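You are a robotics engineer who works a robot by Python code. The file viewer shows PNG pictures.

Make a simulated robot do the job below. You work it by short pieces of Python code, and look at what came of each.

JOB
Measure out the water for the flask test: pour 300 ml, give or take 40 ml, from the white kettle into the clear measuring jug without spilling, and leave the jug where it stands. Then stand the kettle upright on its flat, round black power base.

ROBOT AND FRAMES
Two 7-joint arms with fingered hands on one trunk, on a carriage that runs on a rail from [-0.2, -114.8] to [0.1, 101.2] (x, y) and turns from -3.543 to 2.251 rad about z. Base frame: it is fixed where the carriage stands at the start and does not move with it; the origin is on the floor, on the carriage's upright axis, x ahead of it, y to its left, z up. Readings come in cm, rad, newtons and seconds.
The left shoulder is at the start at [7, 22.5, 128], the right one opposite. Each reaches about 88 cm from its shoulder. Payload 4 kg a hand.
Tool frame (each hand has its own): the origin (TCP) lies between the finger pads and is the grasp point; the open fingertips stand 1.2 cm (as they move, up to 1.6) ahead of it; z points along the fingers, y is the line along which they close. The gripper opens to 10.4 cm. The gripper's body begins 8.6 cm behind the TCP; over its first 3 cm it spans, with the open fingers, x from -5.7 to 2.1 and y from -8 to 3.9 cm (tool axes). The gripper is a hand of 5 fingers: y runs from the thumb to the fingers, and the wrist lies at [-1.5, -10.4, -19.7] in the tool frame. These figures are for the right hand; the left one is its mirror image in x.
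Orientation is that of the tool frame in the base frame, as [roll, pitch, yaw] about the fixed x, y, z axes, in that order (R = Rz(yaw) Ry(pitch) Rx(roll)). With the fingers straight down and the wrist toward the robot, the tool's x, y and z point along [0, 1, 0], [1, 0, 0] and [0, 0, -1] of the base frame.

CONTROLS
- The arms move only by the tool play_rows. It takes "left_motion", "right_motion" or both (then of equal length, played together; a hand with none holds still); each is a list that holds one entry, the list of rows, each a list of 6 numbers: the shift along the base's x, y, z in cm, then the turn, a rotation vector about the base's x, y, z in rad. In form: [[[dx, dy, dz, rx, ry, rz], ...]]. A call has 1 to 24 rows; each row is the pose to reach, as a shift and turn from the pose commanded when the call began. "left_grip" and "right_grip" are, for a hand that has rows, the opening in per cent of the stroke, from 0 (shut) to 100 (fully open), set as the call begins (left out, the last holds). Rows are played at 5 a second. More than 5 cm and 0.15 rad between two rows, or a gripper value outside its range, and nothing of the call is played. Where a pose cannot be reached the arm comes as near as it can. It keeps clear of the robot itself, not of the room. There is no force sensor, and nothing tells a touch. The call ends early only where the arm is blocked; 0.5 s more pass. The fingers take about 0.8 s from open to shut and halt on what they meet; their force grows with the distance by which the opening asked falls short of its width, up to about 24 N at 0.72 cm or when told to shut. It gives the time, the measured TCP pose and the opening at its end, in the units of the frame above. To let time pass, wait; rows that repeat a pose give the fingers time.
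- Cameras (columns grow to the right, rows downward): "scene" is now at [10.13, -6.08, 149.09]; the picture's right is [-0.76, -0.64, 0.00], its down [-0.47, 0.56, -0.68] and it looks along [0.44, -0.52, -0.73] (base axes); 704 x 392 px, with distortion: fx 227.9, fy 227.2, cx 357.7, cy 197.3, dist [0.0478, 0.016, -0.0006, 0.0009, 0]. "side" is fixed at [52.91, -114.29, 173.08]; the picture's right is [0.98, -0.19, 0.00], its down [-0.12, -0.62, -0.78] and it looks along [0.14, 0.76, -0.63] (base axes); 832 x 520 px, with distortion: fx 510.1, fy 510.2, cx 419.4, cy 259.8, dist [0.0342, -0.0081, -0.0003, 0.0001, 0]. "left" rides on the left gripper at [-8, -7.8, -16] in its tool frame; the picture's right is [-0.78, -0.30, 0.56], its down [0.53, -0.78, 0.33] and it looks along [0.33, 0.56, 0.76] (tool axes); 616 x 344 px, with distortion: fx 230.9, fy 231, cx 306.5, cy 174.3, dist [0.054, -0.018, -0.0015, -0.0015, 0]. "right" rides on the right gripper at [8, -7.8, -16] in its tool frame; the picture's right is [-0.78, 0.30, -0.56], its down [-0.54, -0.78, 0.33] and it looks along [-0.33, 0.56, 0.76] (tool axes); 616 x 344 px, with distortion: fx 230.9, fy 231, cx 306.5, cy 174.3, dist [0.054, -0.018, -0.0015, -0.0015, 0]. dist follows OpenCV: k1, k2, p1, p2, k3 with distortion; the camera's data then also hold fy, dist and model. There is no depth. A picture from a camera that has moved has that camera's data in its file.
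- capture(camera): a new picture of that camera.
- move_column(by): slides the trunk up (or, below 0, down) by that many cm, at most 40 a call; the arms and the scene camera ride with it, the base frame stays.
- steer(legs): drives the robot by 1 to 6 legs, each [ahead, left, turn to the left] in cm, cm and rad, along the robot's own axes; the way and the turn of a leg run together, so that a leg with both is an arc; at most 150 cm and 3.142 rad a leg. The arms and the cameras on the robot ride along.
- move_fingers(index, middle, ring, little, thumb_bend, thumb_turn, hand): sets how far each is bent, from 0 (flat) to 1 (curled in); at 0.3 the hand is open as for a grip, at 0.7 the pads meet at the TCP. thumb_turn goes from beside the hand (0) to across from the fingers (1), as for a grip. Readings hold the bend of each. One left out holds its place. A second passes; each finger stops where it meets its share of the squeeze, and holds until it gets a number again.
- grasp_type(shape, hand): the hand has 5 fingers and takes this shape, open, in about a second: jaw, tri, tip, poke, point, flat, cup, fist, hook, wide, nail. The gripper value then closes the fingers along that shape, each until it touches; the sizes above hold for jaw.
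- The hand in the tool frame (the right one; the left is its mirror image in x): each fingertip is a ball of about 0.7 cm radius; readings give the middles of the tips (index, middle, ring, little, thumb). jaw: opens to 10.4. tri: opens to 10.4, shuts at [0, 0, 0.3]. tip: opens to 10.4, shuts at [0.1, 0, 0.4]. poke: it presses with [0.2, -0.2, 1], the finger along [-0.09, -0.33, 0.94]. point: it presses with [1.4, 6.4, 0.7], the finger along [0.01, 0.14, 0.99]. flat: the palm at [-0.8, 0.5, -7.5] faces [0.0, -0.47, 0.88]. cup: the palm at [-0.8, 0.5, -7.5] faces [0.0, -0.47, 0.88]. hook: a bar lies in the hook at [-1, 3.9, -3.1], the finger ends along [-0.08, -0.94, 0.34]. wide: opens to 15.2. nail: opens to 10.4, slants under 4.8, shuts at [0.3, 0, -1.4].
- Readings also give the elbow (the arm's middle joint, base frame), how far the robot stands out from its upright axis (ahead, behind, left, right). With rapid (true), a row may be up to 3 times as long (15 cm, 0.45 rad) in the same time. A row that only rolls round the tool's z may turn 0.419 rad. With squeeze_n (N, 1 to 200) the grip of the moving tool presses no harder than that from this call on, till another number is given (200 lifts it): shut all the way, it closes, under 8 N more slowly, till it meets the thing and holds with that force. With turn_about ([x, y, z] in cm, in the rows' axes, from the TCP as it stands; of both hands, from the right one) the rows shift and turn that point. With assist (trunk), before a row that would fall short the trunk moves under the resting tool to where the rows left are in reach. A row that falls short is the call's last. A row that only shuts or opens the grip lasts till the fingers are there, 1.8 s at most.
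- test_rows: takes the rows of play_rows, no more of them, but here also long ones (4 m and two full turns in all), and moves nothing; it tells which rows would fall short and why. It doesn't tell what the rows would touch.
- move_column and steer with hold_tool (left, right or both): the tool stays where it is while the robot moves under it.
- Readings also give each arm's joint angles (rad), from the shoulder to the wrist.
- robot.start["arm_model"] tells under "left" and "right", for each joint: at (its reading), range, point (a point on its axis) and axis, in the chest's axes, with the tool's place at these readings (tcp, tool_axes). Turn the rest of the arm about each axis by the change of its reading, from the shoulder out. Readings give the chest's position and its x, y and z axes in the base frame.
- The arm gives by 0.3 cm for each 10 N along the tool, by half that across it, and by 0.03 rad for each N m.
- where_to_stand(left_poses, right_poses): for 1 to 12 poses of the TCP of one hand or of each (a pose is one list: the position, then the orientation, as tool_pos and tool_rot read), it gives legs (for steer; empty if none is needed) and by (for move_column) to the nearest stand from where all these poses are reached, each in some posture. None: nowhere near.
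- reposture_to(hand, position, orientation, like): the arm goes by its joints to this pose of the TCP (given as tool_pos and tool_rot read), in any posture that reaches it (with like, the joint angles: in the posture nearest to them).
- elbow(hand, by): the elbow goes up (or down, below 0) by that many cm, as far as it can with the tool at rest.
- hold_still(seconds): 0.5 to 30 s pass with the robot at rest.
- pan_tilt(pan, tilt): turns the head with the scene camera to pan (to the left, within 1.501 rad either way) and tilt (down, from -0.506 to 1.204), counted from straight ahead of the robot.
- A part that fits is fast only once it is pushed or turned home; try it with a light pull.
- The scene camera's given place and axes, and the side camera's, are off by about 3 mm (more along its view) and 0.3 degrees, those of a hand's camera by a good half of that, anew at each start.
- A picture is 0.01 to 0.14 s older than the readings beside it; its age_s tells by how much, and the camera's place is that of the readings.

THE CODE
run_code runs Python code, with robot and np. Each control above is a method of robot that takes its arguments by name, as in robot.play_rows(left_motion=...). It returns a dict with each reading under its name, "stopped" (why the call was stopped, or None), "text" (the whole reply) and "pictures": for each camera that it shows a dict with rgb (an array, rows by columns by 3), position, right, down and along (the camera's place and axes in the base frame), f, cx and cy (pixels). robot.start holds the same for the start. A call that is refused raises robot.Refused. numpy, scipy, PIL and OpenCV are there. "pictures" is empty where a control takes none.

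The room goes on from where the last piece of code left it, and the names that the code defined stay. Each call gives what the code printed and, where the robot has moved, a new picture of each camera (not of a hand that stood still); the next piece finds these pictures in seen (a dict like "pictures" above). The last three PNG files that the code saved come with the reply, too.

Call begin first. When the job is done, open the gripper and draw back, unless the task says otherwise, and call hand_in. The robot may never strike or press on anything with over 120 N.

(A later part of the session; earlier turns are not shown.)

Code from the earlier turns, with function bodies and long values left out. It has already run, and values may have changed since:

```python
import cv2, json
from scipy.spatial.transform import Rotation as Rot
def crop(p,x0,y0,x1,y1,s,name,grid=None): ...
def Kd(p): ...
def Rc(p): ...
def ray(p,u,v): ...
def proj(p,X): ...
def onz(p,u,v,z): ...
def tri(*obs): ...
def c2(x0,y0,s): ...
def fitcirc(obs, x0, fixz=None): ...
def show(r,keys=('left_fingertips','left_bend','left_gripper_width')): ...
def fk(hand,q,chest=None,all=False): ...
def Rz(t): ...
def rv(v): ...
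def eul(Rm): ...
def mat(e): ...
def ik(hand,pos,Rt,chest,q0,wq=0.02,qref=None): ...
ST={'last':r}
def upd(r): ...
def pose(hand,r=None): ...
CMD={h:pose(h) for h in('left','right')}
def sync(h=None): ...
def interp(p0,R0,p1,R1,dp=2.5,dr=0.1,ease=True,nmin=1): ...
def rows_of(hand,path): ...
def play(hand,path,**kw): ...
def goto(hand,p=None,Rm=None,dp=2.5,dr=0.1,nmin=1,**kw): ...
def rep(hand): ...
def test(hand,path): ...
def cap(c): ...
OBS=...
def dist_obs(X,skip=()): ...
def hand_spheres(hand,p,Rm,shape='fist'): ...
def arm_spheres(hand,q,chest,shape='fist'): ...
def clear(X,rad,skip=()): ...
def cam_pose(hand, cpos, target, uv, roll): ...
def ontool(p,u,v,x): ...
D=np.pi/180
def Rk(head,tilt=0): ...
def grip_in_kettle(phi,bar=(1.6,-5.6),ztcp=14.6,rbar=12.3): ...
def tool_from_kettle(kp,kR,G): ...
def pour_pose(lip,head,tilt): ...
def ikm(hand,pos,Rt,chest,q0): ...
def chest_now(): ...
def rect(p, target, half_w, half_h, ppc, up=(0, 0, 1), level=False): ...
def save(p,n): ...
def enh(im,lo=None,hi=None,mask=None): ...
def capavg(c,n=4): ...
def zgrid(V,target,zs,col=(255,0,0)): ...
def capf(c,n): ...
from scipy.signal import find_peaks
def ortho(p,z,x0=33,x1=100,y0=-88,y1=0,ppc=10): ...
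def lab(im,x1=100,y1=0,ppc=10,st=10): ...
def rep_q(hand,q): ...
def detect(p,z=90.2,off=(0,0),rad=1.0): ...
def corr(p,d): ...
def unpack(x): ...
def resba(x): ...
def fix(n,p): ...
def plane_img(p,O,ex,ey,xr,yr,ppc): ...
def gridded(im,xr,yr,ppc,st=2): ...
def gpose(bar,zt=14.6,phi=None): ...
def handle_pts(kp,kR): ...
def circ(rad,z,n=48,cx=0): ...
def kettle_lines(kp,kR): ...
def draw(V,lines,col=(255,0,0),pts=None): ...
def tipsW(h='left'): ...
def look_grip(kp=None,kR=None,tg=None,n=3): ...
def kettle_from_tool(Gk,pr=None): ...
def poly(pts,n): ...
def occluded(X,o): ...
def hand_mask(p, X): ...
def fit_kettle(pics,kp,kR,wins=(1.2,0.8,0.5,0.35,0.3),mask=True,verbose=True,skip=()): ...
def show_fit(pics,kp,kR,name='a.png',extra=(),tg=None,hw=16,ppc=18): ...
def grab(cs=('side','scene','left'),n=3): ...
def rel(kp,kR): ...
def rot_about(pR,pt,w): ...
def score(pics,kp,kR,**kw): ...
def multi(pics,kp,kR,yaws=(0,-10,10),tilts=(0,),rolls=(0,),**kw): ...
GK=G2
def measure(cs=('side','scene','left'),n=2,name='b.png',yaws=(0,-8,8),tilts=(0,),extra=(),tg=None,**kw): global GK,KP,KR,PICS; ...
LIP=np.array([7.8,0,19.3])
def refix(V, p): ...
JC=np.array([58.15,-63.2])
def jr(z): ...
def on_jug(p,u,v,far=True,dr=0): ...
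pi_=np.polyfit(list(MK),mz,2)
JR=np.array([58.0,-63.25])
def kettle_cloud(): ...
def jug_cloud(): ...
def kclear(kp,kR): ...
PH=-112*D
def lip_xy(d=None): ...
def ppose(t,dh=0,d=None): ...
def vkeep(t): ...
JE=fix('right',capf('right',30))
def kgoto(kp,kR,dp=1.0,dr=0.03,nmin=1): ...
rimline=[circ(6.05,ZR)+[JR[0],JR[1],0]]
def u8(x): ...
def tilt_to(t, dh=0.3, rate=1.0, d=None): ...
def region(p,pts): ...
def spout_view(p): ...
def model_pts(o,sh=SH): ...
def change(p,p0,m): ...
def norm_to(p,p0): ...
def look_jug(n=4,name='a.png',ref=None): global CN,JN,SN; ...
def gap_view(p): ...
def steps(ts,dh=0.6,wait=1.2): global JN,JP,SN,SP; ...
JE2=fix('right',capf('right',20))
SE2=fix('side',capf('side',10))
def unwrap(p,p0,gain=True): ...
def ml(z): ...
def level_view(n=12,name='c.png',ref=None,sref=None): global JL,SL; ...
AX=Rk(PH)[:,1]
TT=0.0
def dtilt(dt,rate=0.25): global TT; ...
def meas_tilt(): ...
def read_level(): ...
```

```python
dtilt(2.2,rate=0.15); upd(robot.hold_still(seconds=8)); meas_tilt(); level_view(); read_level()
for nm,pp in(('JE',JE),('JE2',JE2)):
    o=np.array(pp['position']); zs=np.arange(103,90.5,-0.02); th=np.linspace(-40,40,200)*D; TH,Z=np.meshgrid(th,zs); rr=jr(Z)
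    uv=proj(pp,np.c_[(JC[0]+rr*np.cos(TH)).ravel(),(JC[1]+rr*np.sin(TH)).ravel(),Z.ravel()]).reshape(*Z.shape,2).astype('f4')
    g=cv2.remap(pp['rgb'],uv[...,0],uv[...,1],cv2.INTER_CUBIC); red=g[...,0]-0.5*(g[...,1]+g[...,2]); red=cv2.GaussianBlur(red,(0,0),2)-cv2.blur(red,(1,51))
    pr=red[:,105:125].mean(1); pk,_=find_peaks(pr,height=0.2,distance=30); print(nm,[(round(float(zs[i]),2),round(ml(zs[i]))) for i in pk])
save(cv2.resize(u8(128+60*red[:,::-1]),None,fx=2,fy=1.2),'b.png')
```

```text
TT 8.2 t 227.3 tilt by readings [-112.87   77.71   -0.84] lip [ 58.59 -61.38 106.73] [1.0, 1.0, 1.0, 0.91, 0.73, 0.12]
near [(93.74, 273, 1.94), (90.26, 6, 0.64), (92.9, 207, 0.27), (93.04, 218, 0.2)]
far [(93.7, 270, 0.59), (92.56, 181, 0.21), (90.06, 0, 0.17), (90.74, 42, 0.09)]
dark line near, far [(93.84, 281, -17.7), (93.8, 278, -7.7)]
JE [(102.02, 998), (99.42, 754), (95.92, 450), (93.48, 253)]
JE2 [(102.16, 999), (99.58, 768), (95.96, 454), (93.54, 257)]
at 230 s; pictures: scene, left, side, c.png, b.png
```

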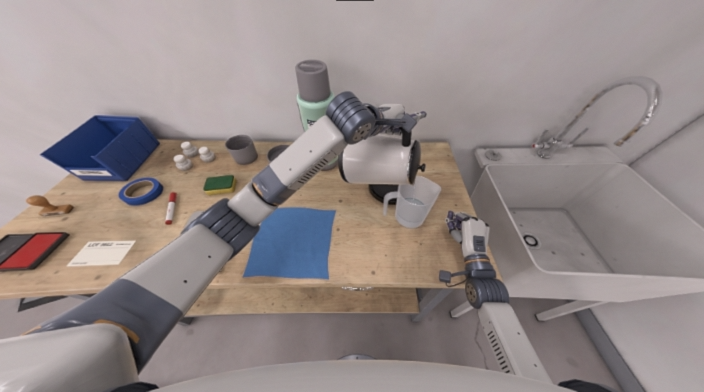

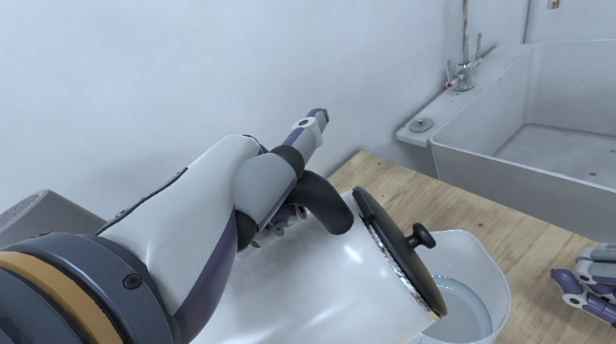

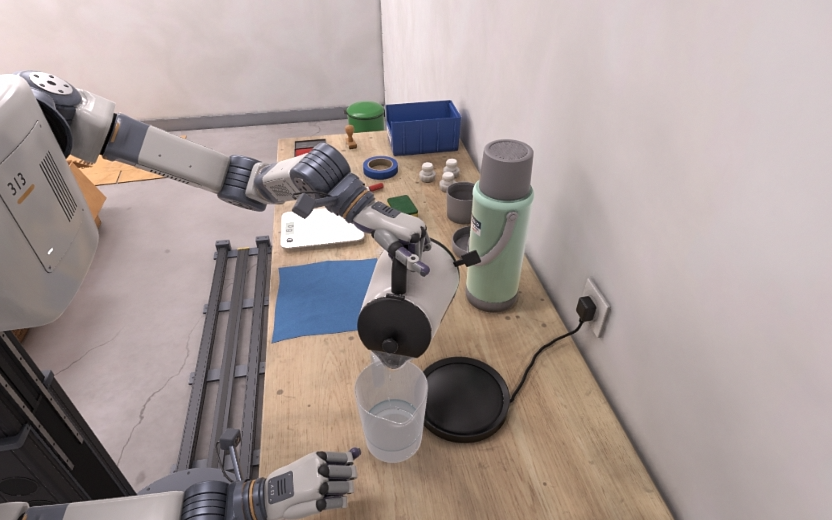

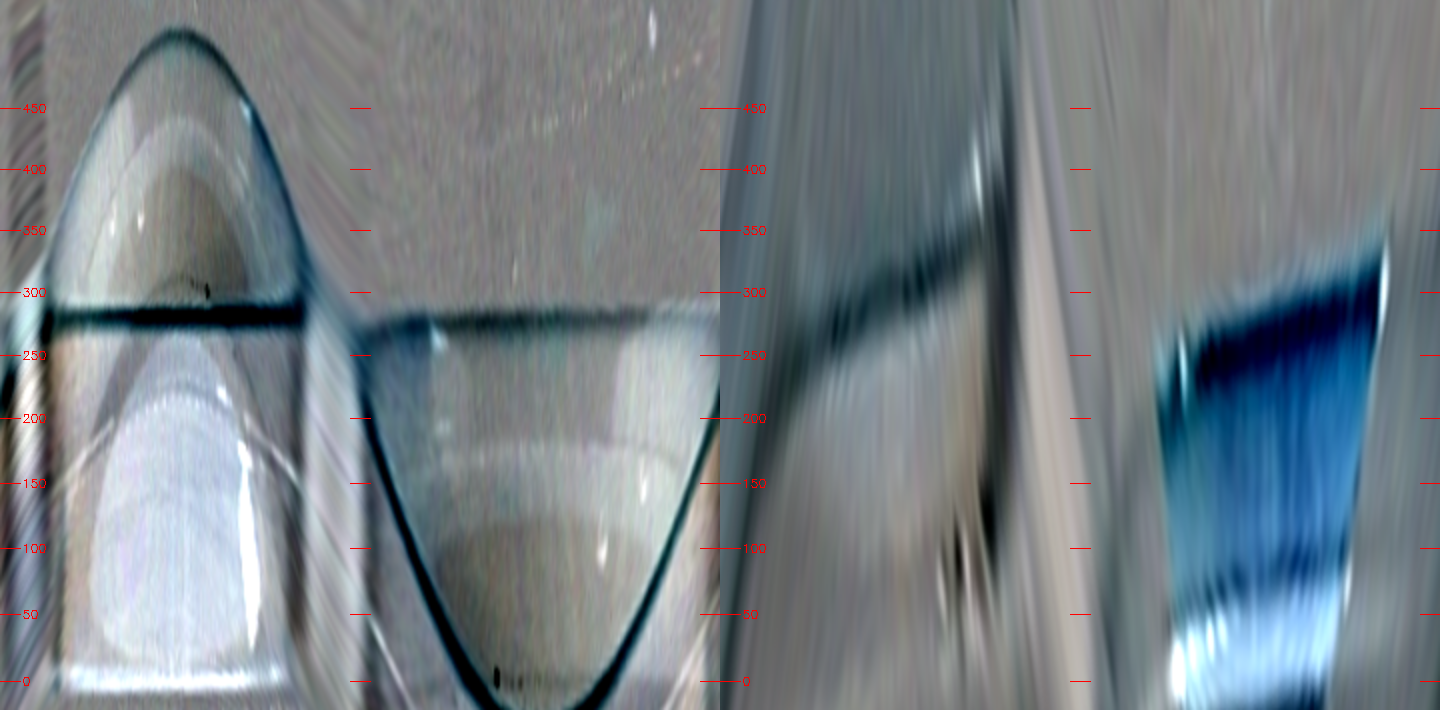

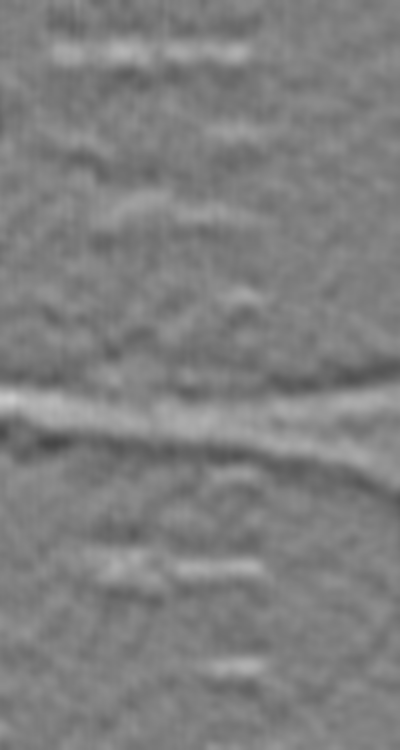

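```python
dtilt(1.1,rate=0.1); upd(robot.hold_still(seconds=8)); meas_tilt(); level_view(); read_level(); look_jug(ref=JE2)
```

```text
TT 9.299999999999999 t 243.9 tilt by readings [-112.5    78.74   -0.56] lip [ 58.37 -61.43 106.63] [1.0, 1.0, 1.0, 0.91, 0.73, 0.12]
near [(94.12, 304, 1.84), (90.26, 6, 0.88), (92.86, 204, 0.26), (93.02, 216, 0.17)]
far [(94.08, 300, 0.67), (90.1, 0, 0.34), (92.86, 204, 0.18), (90.28, 7, 0.16)]
dark line near, far [(94.22, 312, -18.3), (90.24, 4, -18.5)]
at 248 s; pictures: scene, side, c.png, a.png
```

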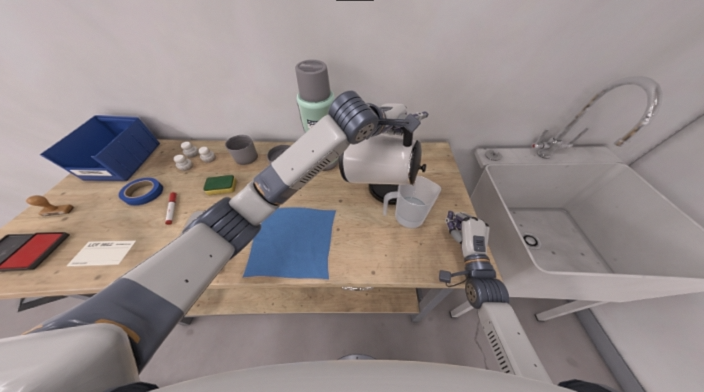

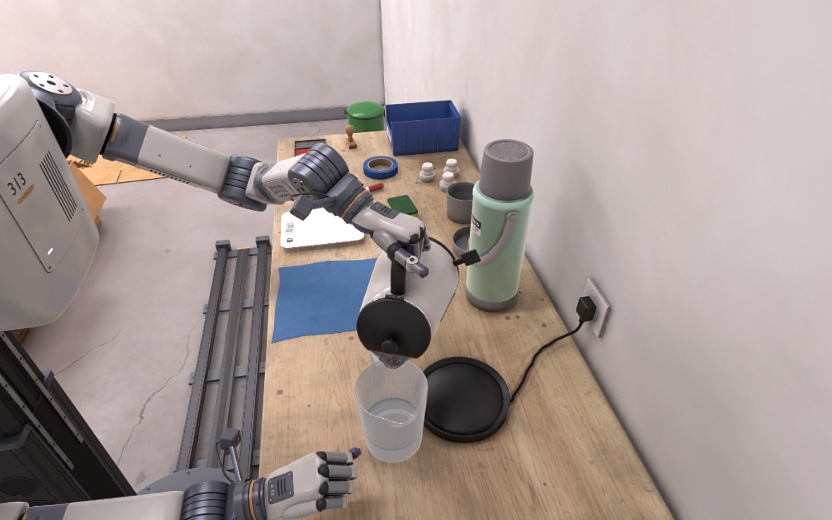

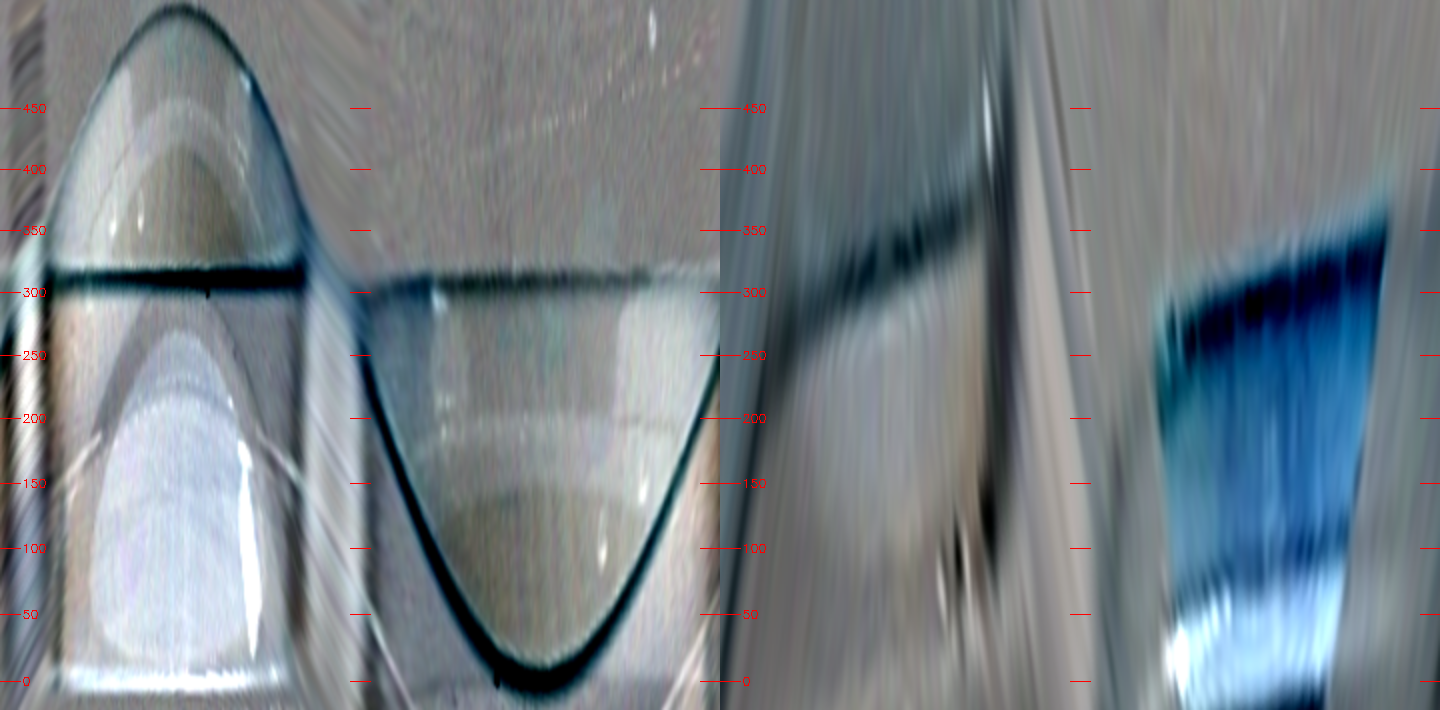

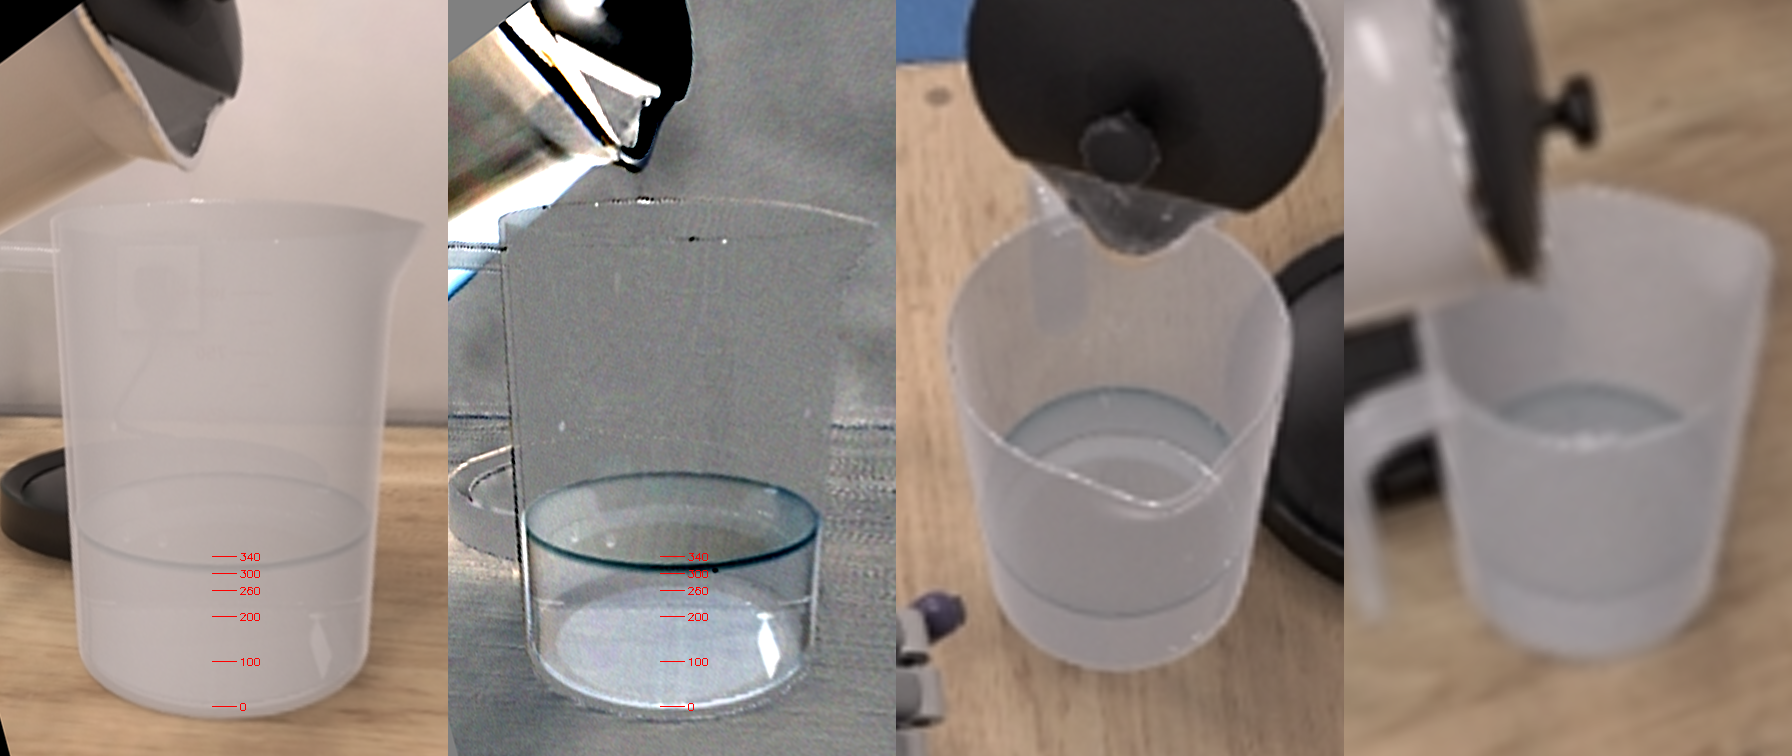

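```python
dtilt(-5,rate=0.6); upd(robot.hold_still(seconds=2))
tilt_to(60,dh=1.0,rate=0.9); upd(robot.hold_still(seconds=3))
measure(extra=rimline); print(kclear(KP,KR))
tilt_to(42,dh=1.8,rate=1.0); upd(robot.hold_still(seconds=2))
measure(extra=rimline); print(kclear(KP,KR)); level_view(); read_level()
```

```text
left t 258.9 pos [ 64.31 -52.57 117.7 ] err [-0.01  0.02 -0.07] [ 0.006 -0.001  0.006] q [0.827, 0.227, -0.744, 1.571, 0.747, -0.894, 0.632] elbow [32.19, -15.76, 116.08]
{'left_fingertips': [[-0.69, -1.18, -5.65], [0.98, -1.32, -6.62], [2.54, -1.46, -7.02], [4.33, -0.61, -5.47], [-5.11, 4.8, -4.24]], 'left_bend': [1.0, 1.0, 1.0, 0.91, 0.73, 0.12], 'left_gripper_width': 0.17} None
kettle [ 66.6  -41.99 104.71] head,tilt,roll [-111.9   60.5    0. ] n 165 med 0.051 inl 0.81
 handle in tool [[-2.49, -0.41, -3.63], [-1.81, 0.17, -5.58], [0.13, 0.26, -6.52], [4.09, -0.03, -7.06], [6.07, -0.17, -7.33]]  lowest foot 98.09
 kettle axis in tool [-0.992  0.087  0.088] spout dir in tool [ 0.055 -0.326  0.944]  lip [ 58.91 -61.15 107.41]
(2.11, 'base', 6.9)
left t 267.4 pos [ 65.25 -50.17 116.92] err [0.01 0.01 0.09] [0.005 0.002 0.   ] q [0.73, 0.267, -0.641, 1.484, 1.086, -0.714, 0.497] elbow [30.0, -14.33, 114.43]
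{'left_fingertips': [[-0.57, -1.13, -5.78], [1.0, -1.31, -6.62], [2.56, -1.44, -7.1], [4.31, -0.6, -5.55], [-5.11, 4.8, -4.24]], 'left_bend': [1.0, 1.0, 1.0, 0.91, 0.73, 0.12], 'left_gripper_width': 0.17} None
kettle [ 65.57 -43.61 101.18] head,tilt,roll [-113.5   43.3   -1.7] n 195 med 0.073 inl 0.74
 handle in tool [[-2.5, -0.45, -3.38], [-1.86, 0.16, -5.34], [0.07, 0.26, -6.31], [4.01, -0.03, -6.93], [5.98, -0.18, -7.25]]  lowest foot 95.97
 kettle axis in tool [-0.99   0.09   0.109] spout dir in tool [ 0.072 -0.343  0.937]  lip [ 58.58 -61.18 109.88]
(1.99, 'base', 4.0)
near [(94.32, 320, 0.5), (93.08, 221, 0.27), (93.44, 249, 0.16), (96.04, 460, 0.16)]
far [(94.08, 300, 0.78), (90.38, 15, 0.21), (92.88, 205, 0.18), (93.9, 286, 0.09)]
dark line near, far [(96.84, 528, -3.2), (94.16, 307, -6.1)]
at 269 s; pictures: scene, left, side, b.png, c.png
```

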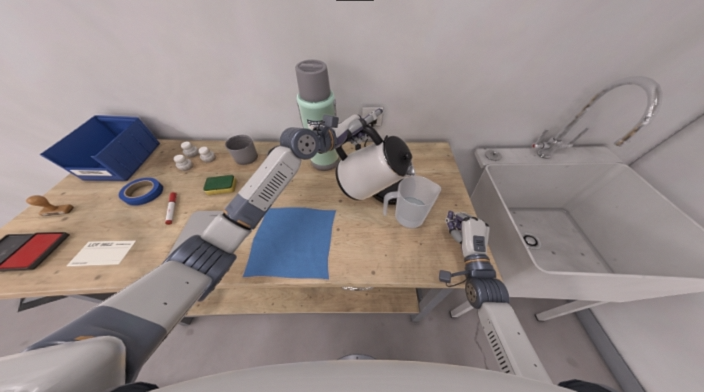

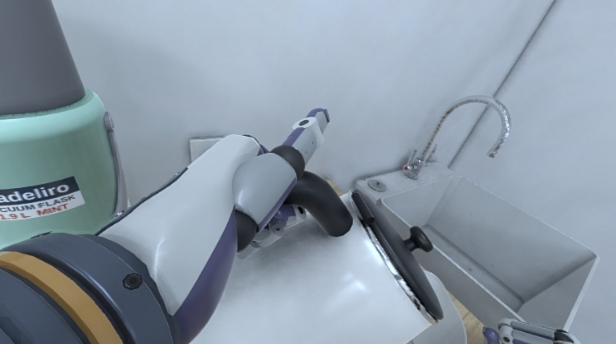

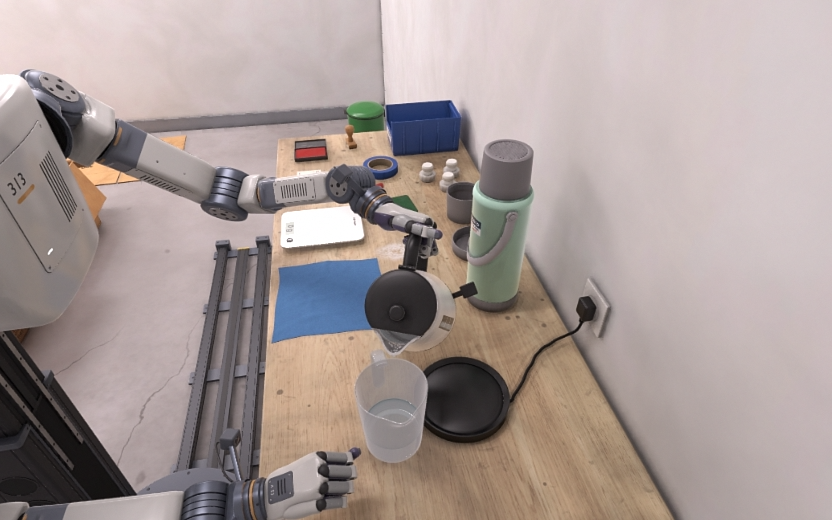

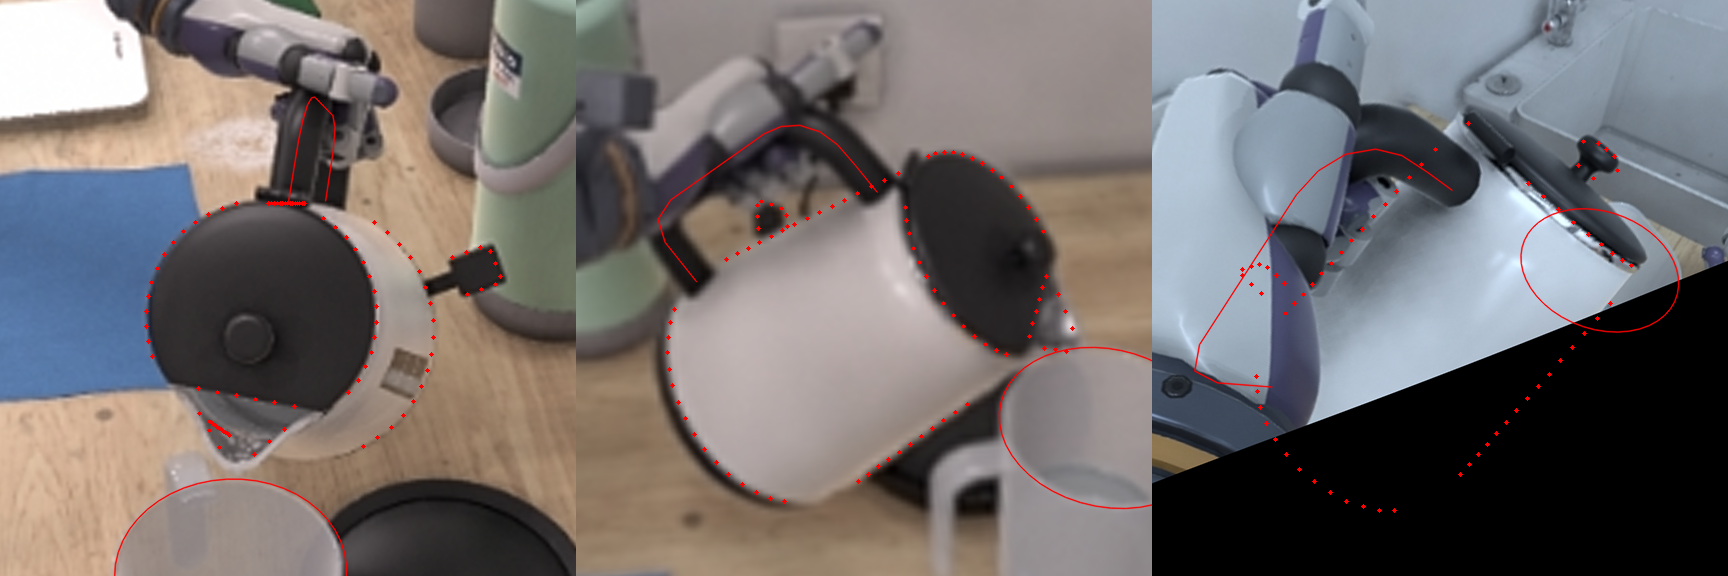

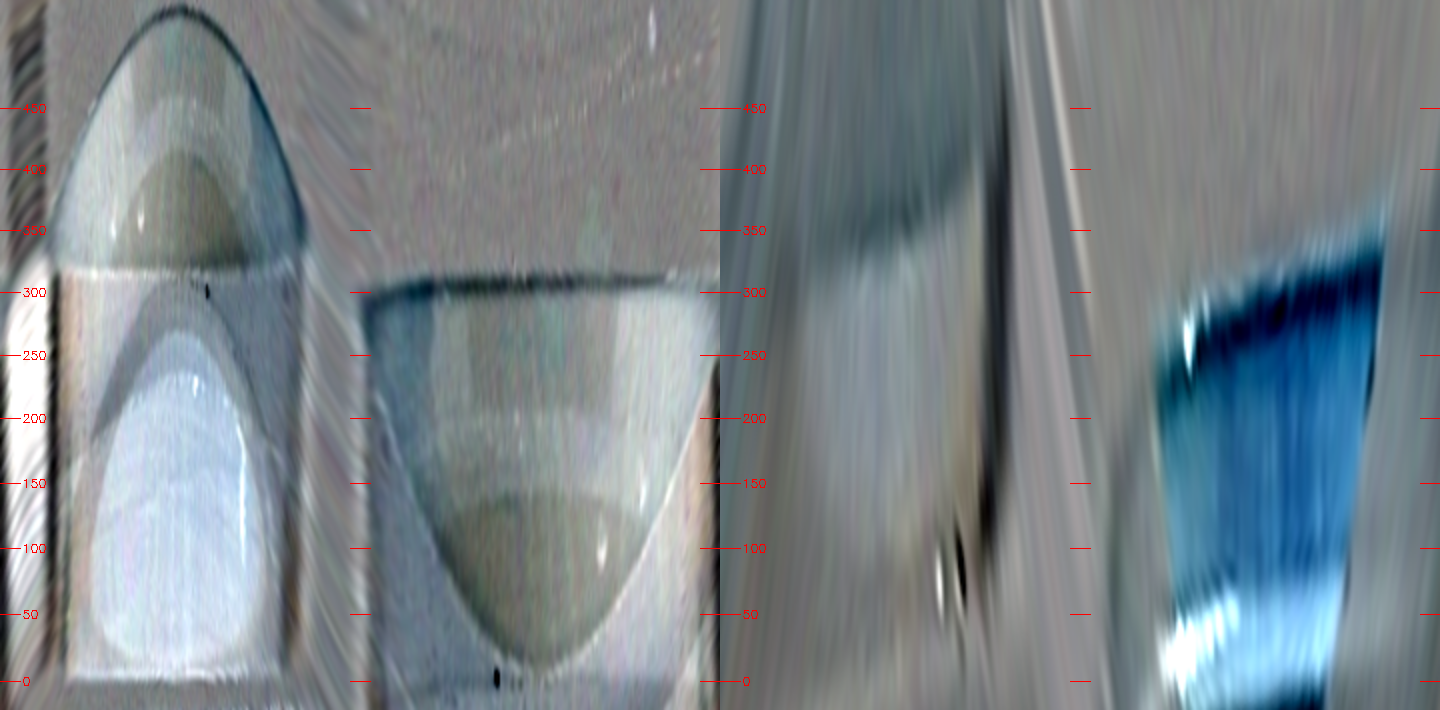

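```python
BC=np.array([71.72,-58.0]); PHB=-90*D; away=(BC-JR)/np.linalg.norm(BC-JR)
def pathclear(kp,kR):
    k0,K0=kettle_from_tool(GK,CMD['left']); c0=np.array([-4,0,12.]); out=[]; q=np.array(ST['last']['left_joint angles'])
    for p,Rm in interp(k0+K0@c0,K0,np.array(kp)+kR@c0,kR,2,0.1,ease=False):
        q,e=ik('left',*tool_from_kettle(p-Rm@c0,Rm,GK),chest_now(),q); out.append((kclear(p-Rm@c0,Rm),clear(*arm_spheres('left',q,chest_now()),skip=('kettle','khandle'))[:2]))
    print(out)
k0,K0=kettle_from_tool(GK,CMD['left'])
kgoto(k0+[0.5,1.5,4],K0,dp=0.8)
W1=(np.array([67,-45.,107]),Rk(-102*D,5*D)); pathclear(*W1); kgoto(*W1,dp=1.0,dr=0.03)
measure(extra=rimline)
W=[(np.r_[BC+1.8*away+[0,3],106],Rk(PHB)),(np.r_[BC+1.8*away,100],Rk(PHB)),(np.r_[BC+0.5*away,94],Rk(PHB)),(np.r_[BC,91.8],Rk(PHB))]
q=np.array(ST['last']['left_joint angles'])
for w in W:
    q,e=ik('left',*tool_from_kettle(*w,GK),chest_now(),q); print(q.round(2),kclear(*w),clear(*arm_spheres('left',q,chest_now()),skip=('kettle','khandle')))
test('left',[tool_from_kettle(*w,GK) for w in W])
```

```text
left t 271.5 pos [ 65.71 -48.7  120.97] err [-0.03 -0.02  0.14] [0.003 0.003 0.001] q [0.789, 0.297, -0.616, 1.518, 1.103, -0.78, 0.552] elbow [31.29, -13.52, 115.92]
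{'left_fingertips': [[-0.57, -1.13, -5.78], [1.0, -1.31, -6.62], [2.56, -1.44, -7.1], [4.31, -0.6, -5.55], [-5.11, 4.8, -4.24]], 'left_bend': [1.0, 1.0, 1.0, 0.91, 0.73, 0.12], 'left_gripper_width': 0.17} None
[((5.58, 'flask', 8.0), (10.1, 'flask')), ((5.79, 'flask', 7.5), (9.2, 'flask')), ((5.9, 'flask', 7.1), (8.3, 'flask')), ((5.89, 'flask', 6.7), (7.6, 'flask')), ((5.92, 'flask', 6.4), (6.9, 'flask')), ((5.94, 'flask', 6.1), (6.4, 'flask')), ((6.37, 'flask', 5.9), (6.0, 'flask'))]
left t 279.2 pos [ 69.83 -40.66 123.17] err [ 0.   -0.08 -0.05] [ 0.003 -0.001 -0.001] q [0.593, 0.232, -0.316, 1.395, 1.59, -0.565, 0.396] elbow [27.06, -14.9, 111.59]
{'left_fingertips': [[-0.57, -1.13, -5.78], [1.02, -1.34, -6.7], [2.67, -1.36, -7.14], [4.31, -0.6, -5.55], [-5.11, 4.8, -4.24]], 'left_bend': [1.0, 1.0, 1.0, 0.92, 0.73, 0.13], 'left_gripper_width': 0.16} None
kettle [ 66.83 -44.63 106.74] head,tilt,roll [-1.04e+02  6.00e+00  1.00e-01] n 195 med 0.062 inl 0.83
 handle in tool [[-2.43, -0.48, -3.47], [-1.8, 0.21, -5.42], [0.11, 0.35, -6.4], [4.05, 0.1, -7.07], [6.02, -0.02, -7.4]]  lowest foot 105.95
 kettle axis in tool [-0.989  0.08   0.121] spout dir in tool [ 0.083 -0.374  0.924]  lip [ 64.43 -54.11 125.12]
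[ 0.64 -0.04 -0.33  1.19  1.38 -0.23  0.41] (4.11, 'flask', 10.4) (6.4, 'flask', 5)
[ 0.6  -0.26 -0.05  0.98  1.69 -0.38 -0.26] (2.64, 'base', 7.9) (8.6, 'flask', 5)
[ 0.59 -0.33  0.13  0.82  1.84 -0.52 -0.62] (1.71, 'base', 1.9) (9.0, 'table', 0)
[ 0.6  -0.34  0.19  0.74  1.89 -0.57 -0.73] (1.34, 'base', -0.3) (6.8, 'table', 0)
every row is in reach
left fingertips at the last pose, as now bent (base frame): [[70.4, -46.8, 107.4], [70.2, -46.1, 105.7], [70.2, -45.9, 104.0], [71.6, -47.1, 102.6], [76.0, -45.6, 112.5]]
at 279 s; pictures: scene, left, side, b.png
```

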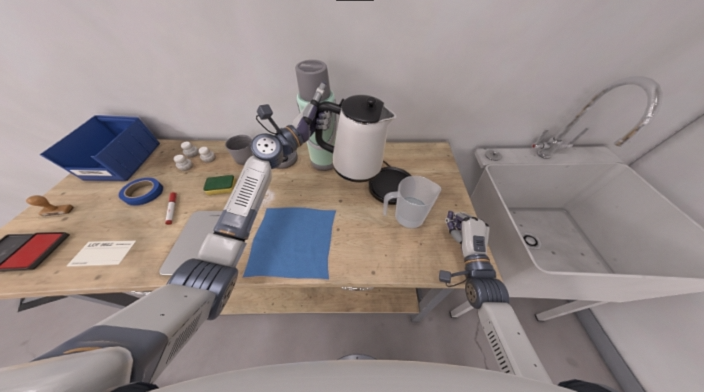

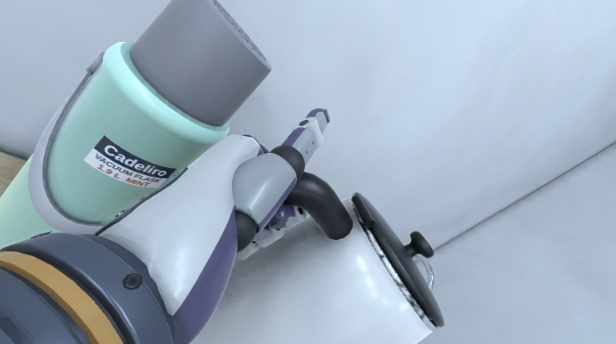

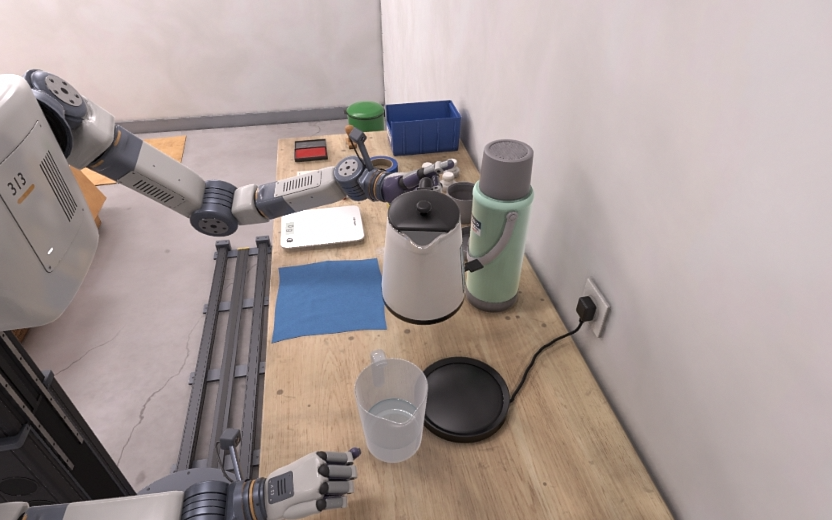

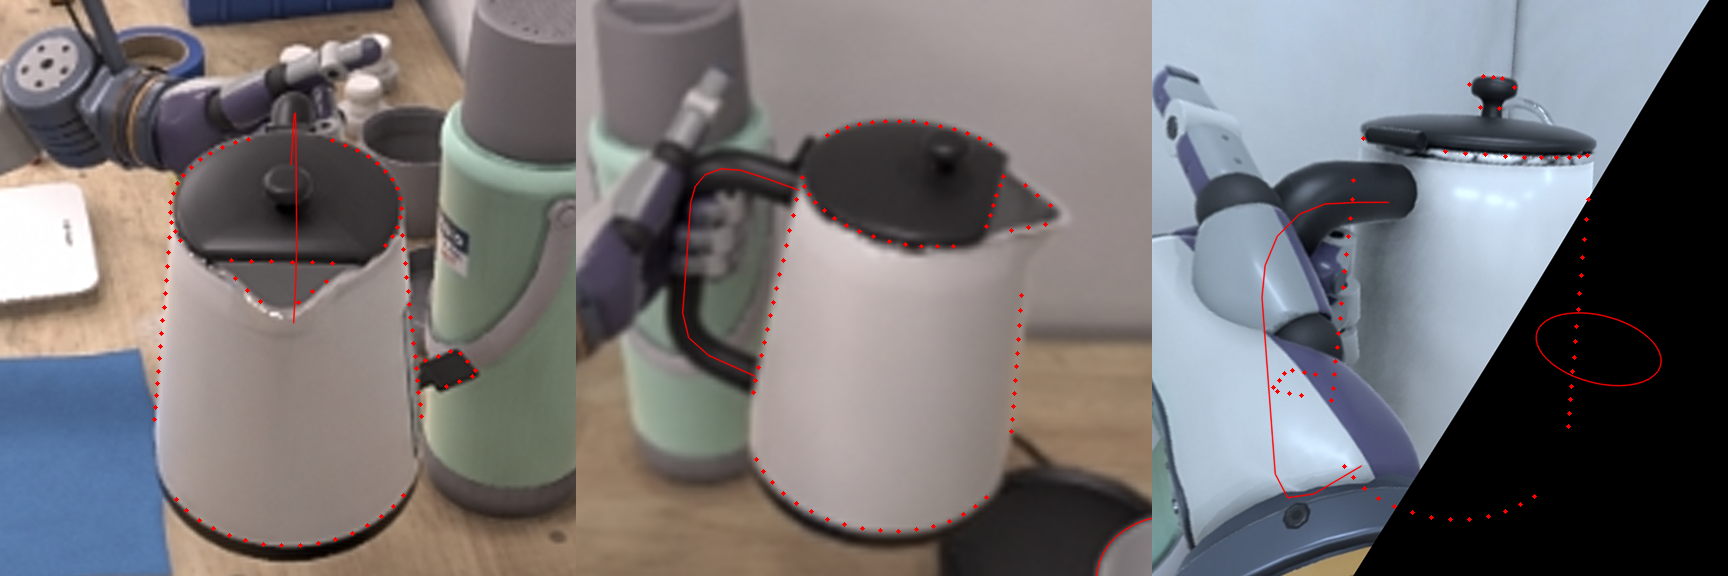

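```python
qr=np.array(ST['last']['right_joint angles']); ch=chest_now()
pv2,Rv2=cam_pose('right',[54,-83,105],[71.7,-58,95],(190,165),-0.5)
pa,Ra=CMD['right']; mid=(np.array([58,-79,104.]),rv(0.3*Rot.from_matrix(Rv2@Ra.T).as_rotvec())@Ra)
path=interp(pa,Ra,*mid,3,0.1,ease=False)+interp(*mid,pv2,Rv2,3,0.1,ease=False); q=qr
for p,Rm in path:
    q,e=ik('right',p,Rm,ch,q); print(p.round(1),q.round(2),round(e,1),clear(*arm_spheres('right',q,ch),skip=('kettle','khandle')))
test('right',path)
```

```text
[ 53.4 -74.8 100.3] [-0.29  0.37  0.01  1.73  0.3   0.27  0.27] 0.0 (5.1, 'table', 0)
[ 54.9 -76.2 101.5] [-0.25  0.5  -0.03  1.71  0.33  0.26  0.34] 0.0 (6.0, 'sink', 0)
[ 56.5 -77.6 102.8] [-0.2   0.63 -0.08  1.67  0.35  0.28  0.43] 0.0 (5.9, 'sink', 0)
[ 58. -79. 104.] [-0.12  0.76 -0.16  1.62  0.36  0.31  0.52] 0.0 (6.8, 'sink', 0)
[ 59.8 -78.4 103.4] [ 0.01  0.84 -0.31  1.52  0.33  0.38  0.61] 0.0 (6.6, 'sink', 0)
[ 61.7 -77.9 102.8] [ 0.16  0.88 -0.48  1.41  0.27  0.45  0.72] 0.0 (6.5, 'sink', 0)
[ 63.5 -77.3 102.2] [ 0.32  0.89 -0.64  1.28  0.18  0.54  0.84] 0.0 (6.4, 'sink', 0)
[ 65.4 -76.7 101.6] [ 0.47  0.86 -0.78  1.13  0.08  0.64  0.95] 0.0 (6.4, 'sink', 0)
[ 67.2 -76.2 101. ] [ 0.62  0.81 -0.89  0.95 -0.02  0.76  1.04] 0.0 (6.4, 'sink', 0)
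[ 69.1 -75.6 100.4] [ 0.75  0.71 -0.98  0.72 -0.11  0.92  1.11] 0.0 (6.4, 'sink', 0)
[ 70.9 -75.   99.8] [ 0.92  0.52 -1.06  0.28 -0.19  1.19  1.12] 0.0 (6.4, 'sink', 0)
every row is in reach
right fingertips at the last pose, as now bent (base frame): [[67.6, -78.4, 103.2], [68.7, -79.5, 103.0], [69.5, -80.8, 103.0], [70.2, -81.8, 103.2], [69.4, -74.1, 102.5]]
at 279 s; pictures: scene, side
```

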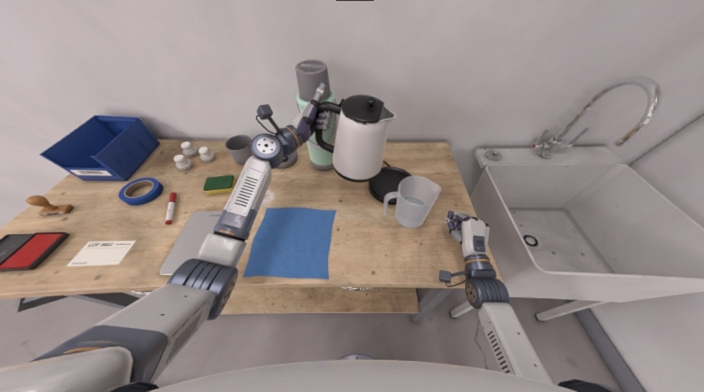

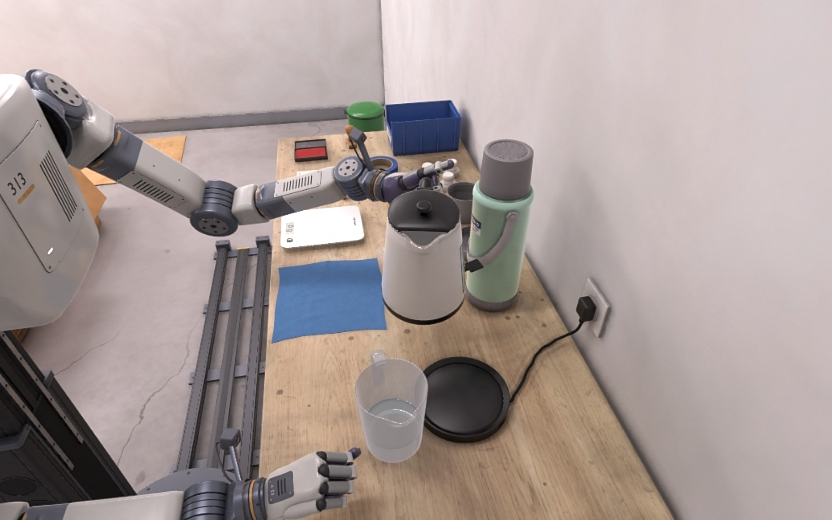

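```python
OBS['jugs']=(59.1,-69.8,1.8,104.6)
pv2,Rv2=cam_pose('right',[52,-83,105.5],[71.7,-58,95],(190,165),-0.5)
m0=(np.array([52,-77,102.]),Ra); mid=(np.array([58,-80,104.]),rv(0.3*Rot.from_matrix(Rv2@Ra.T).as_rotvec())@Ra)
path=interp(pa,Ra,*m0,1.5,0.06,ease=False)+interp(*m0,*mid,1.5,0.06,ease=False)+interp(*mid,pv2,Rv2,1.5,0.06); q=qr; cl=[]
for p,Rm in path:
    q,e=ik('right',p,Rm,ch,q); cl.append(clear(*arm_spheres('right',q,ch),skip=('kettle','khandle')))
print(min(cl),q.round(2))
if min(cl)[0]>3:
    play('right',path); rep('right'); upd(robot.hold_still(seconds=1))
    B1=fix('right',capf('right',8)); Vb=rect(B1,[71.7,-58,92],12,7,60); 
    g=255*(np.clip(Vb['rgb'],0,255)/255)**0.55; Vb2=dict(Vb); Vb2['rgb']=g
    save(u8(g),'a.png'); save(draw(Vb2,[circ(9,92)+np.r_[BC,0],circ(9,90)+np.r_[BC,0],circ(7.9,92)+np.r_[BC,0]]),'b.png')
```

```text
(5.1, 'table', 0) [ 0.8   0.7  -1.03  0.65 -0.13  0.97  1.13]
right t 285.1 pos [ 69.27 -75.86  99.91] err [-0.02  0.07 -0.3 ] [0.002 0.004 0.001] q [0.806, 0.707, -1.058, 0.665, -0.103, 0.962, 1.121] elbow [27.37, -87.77, 120.09]
at 286 s; pictures: scene, right, side, a.png, b.png
```

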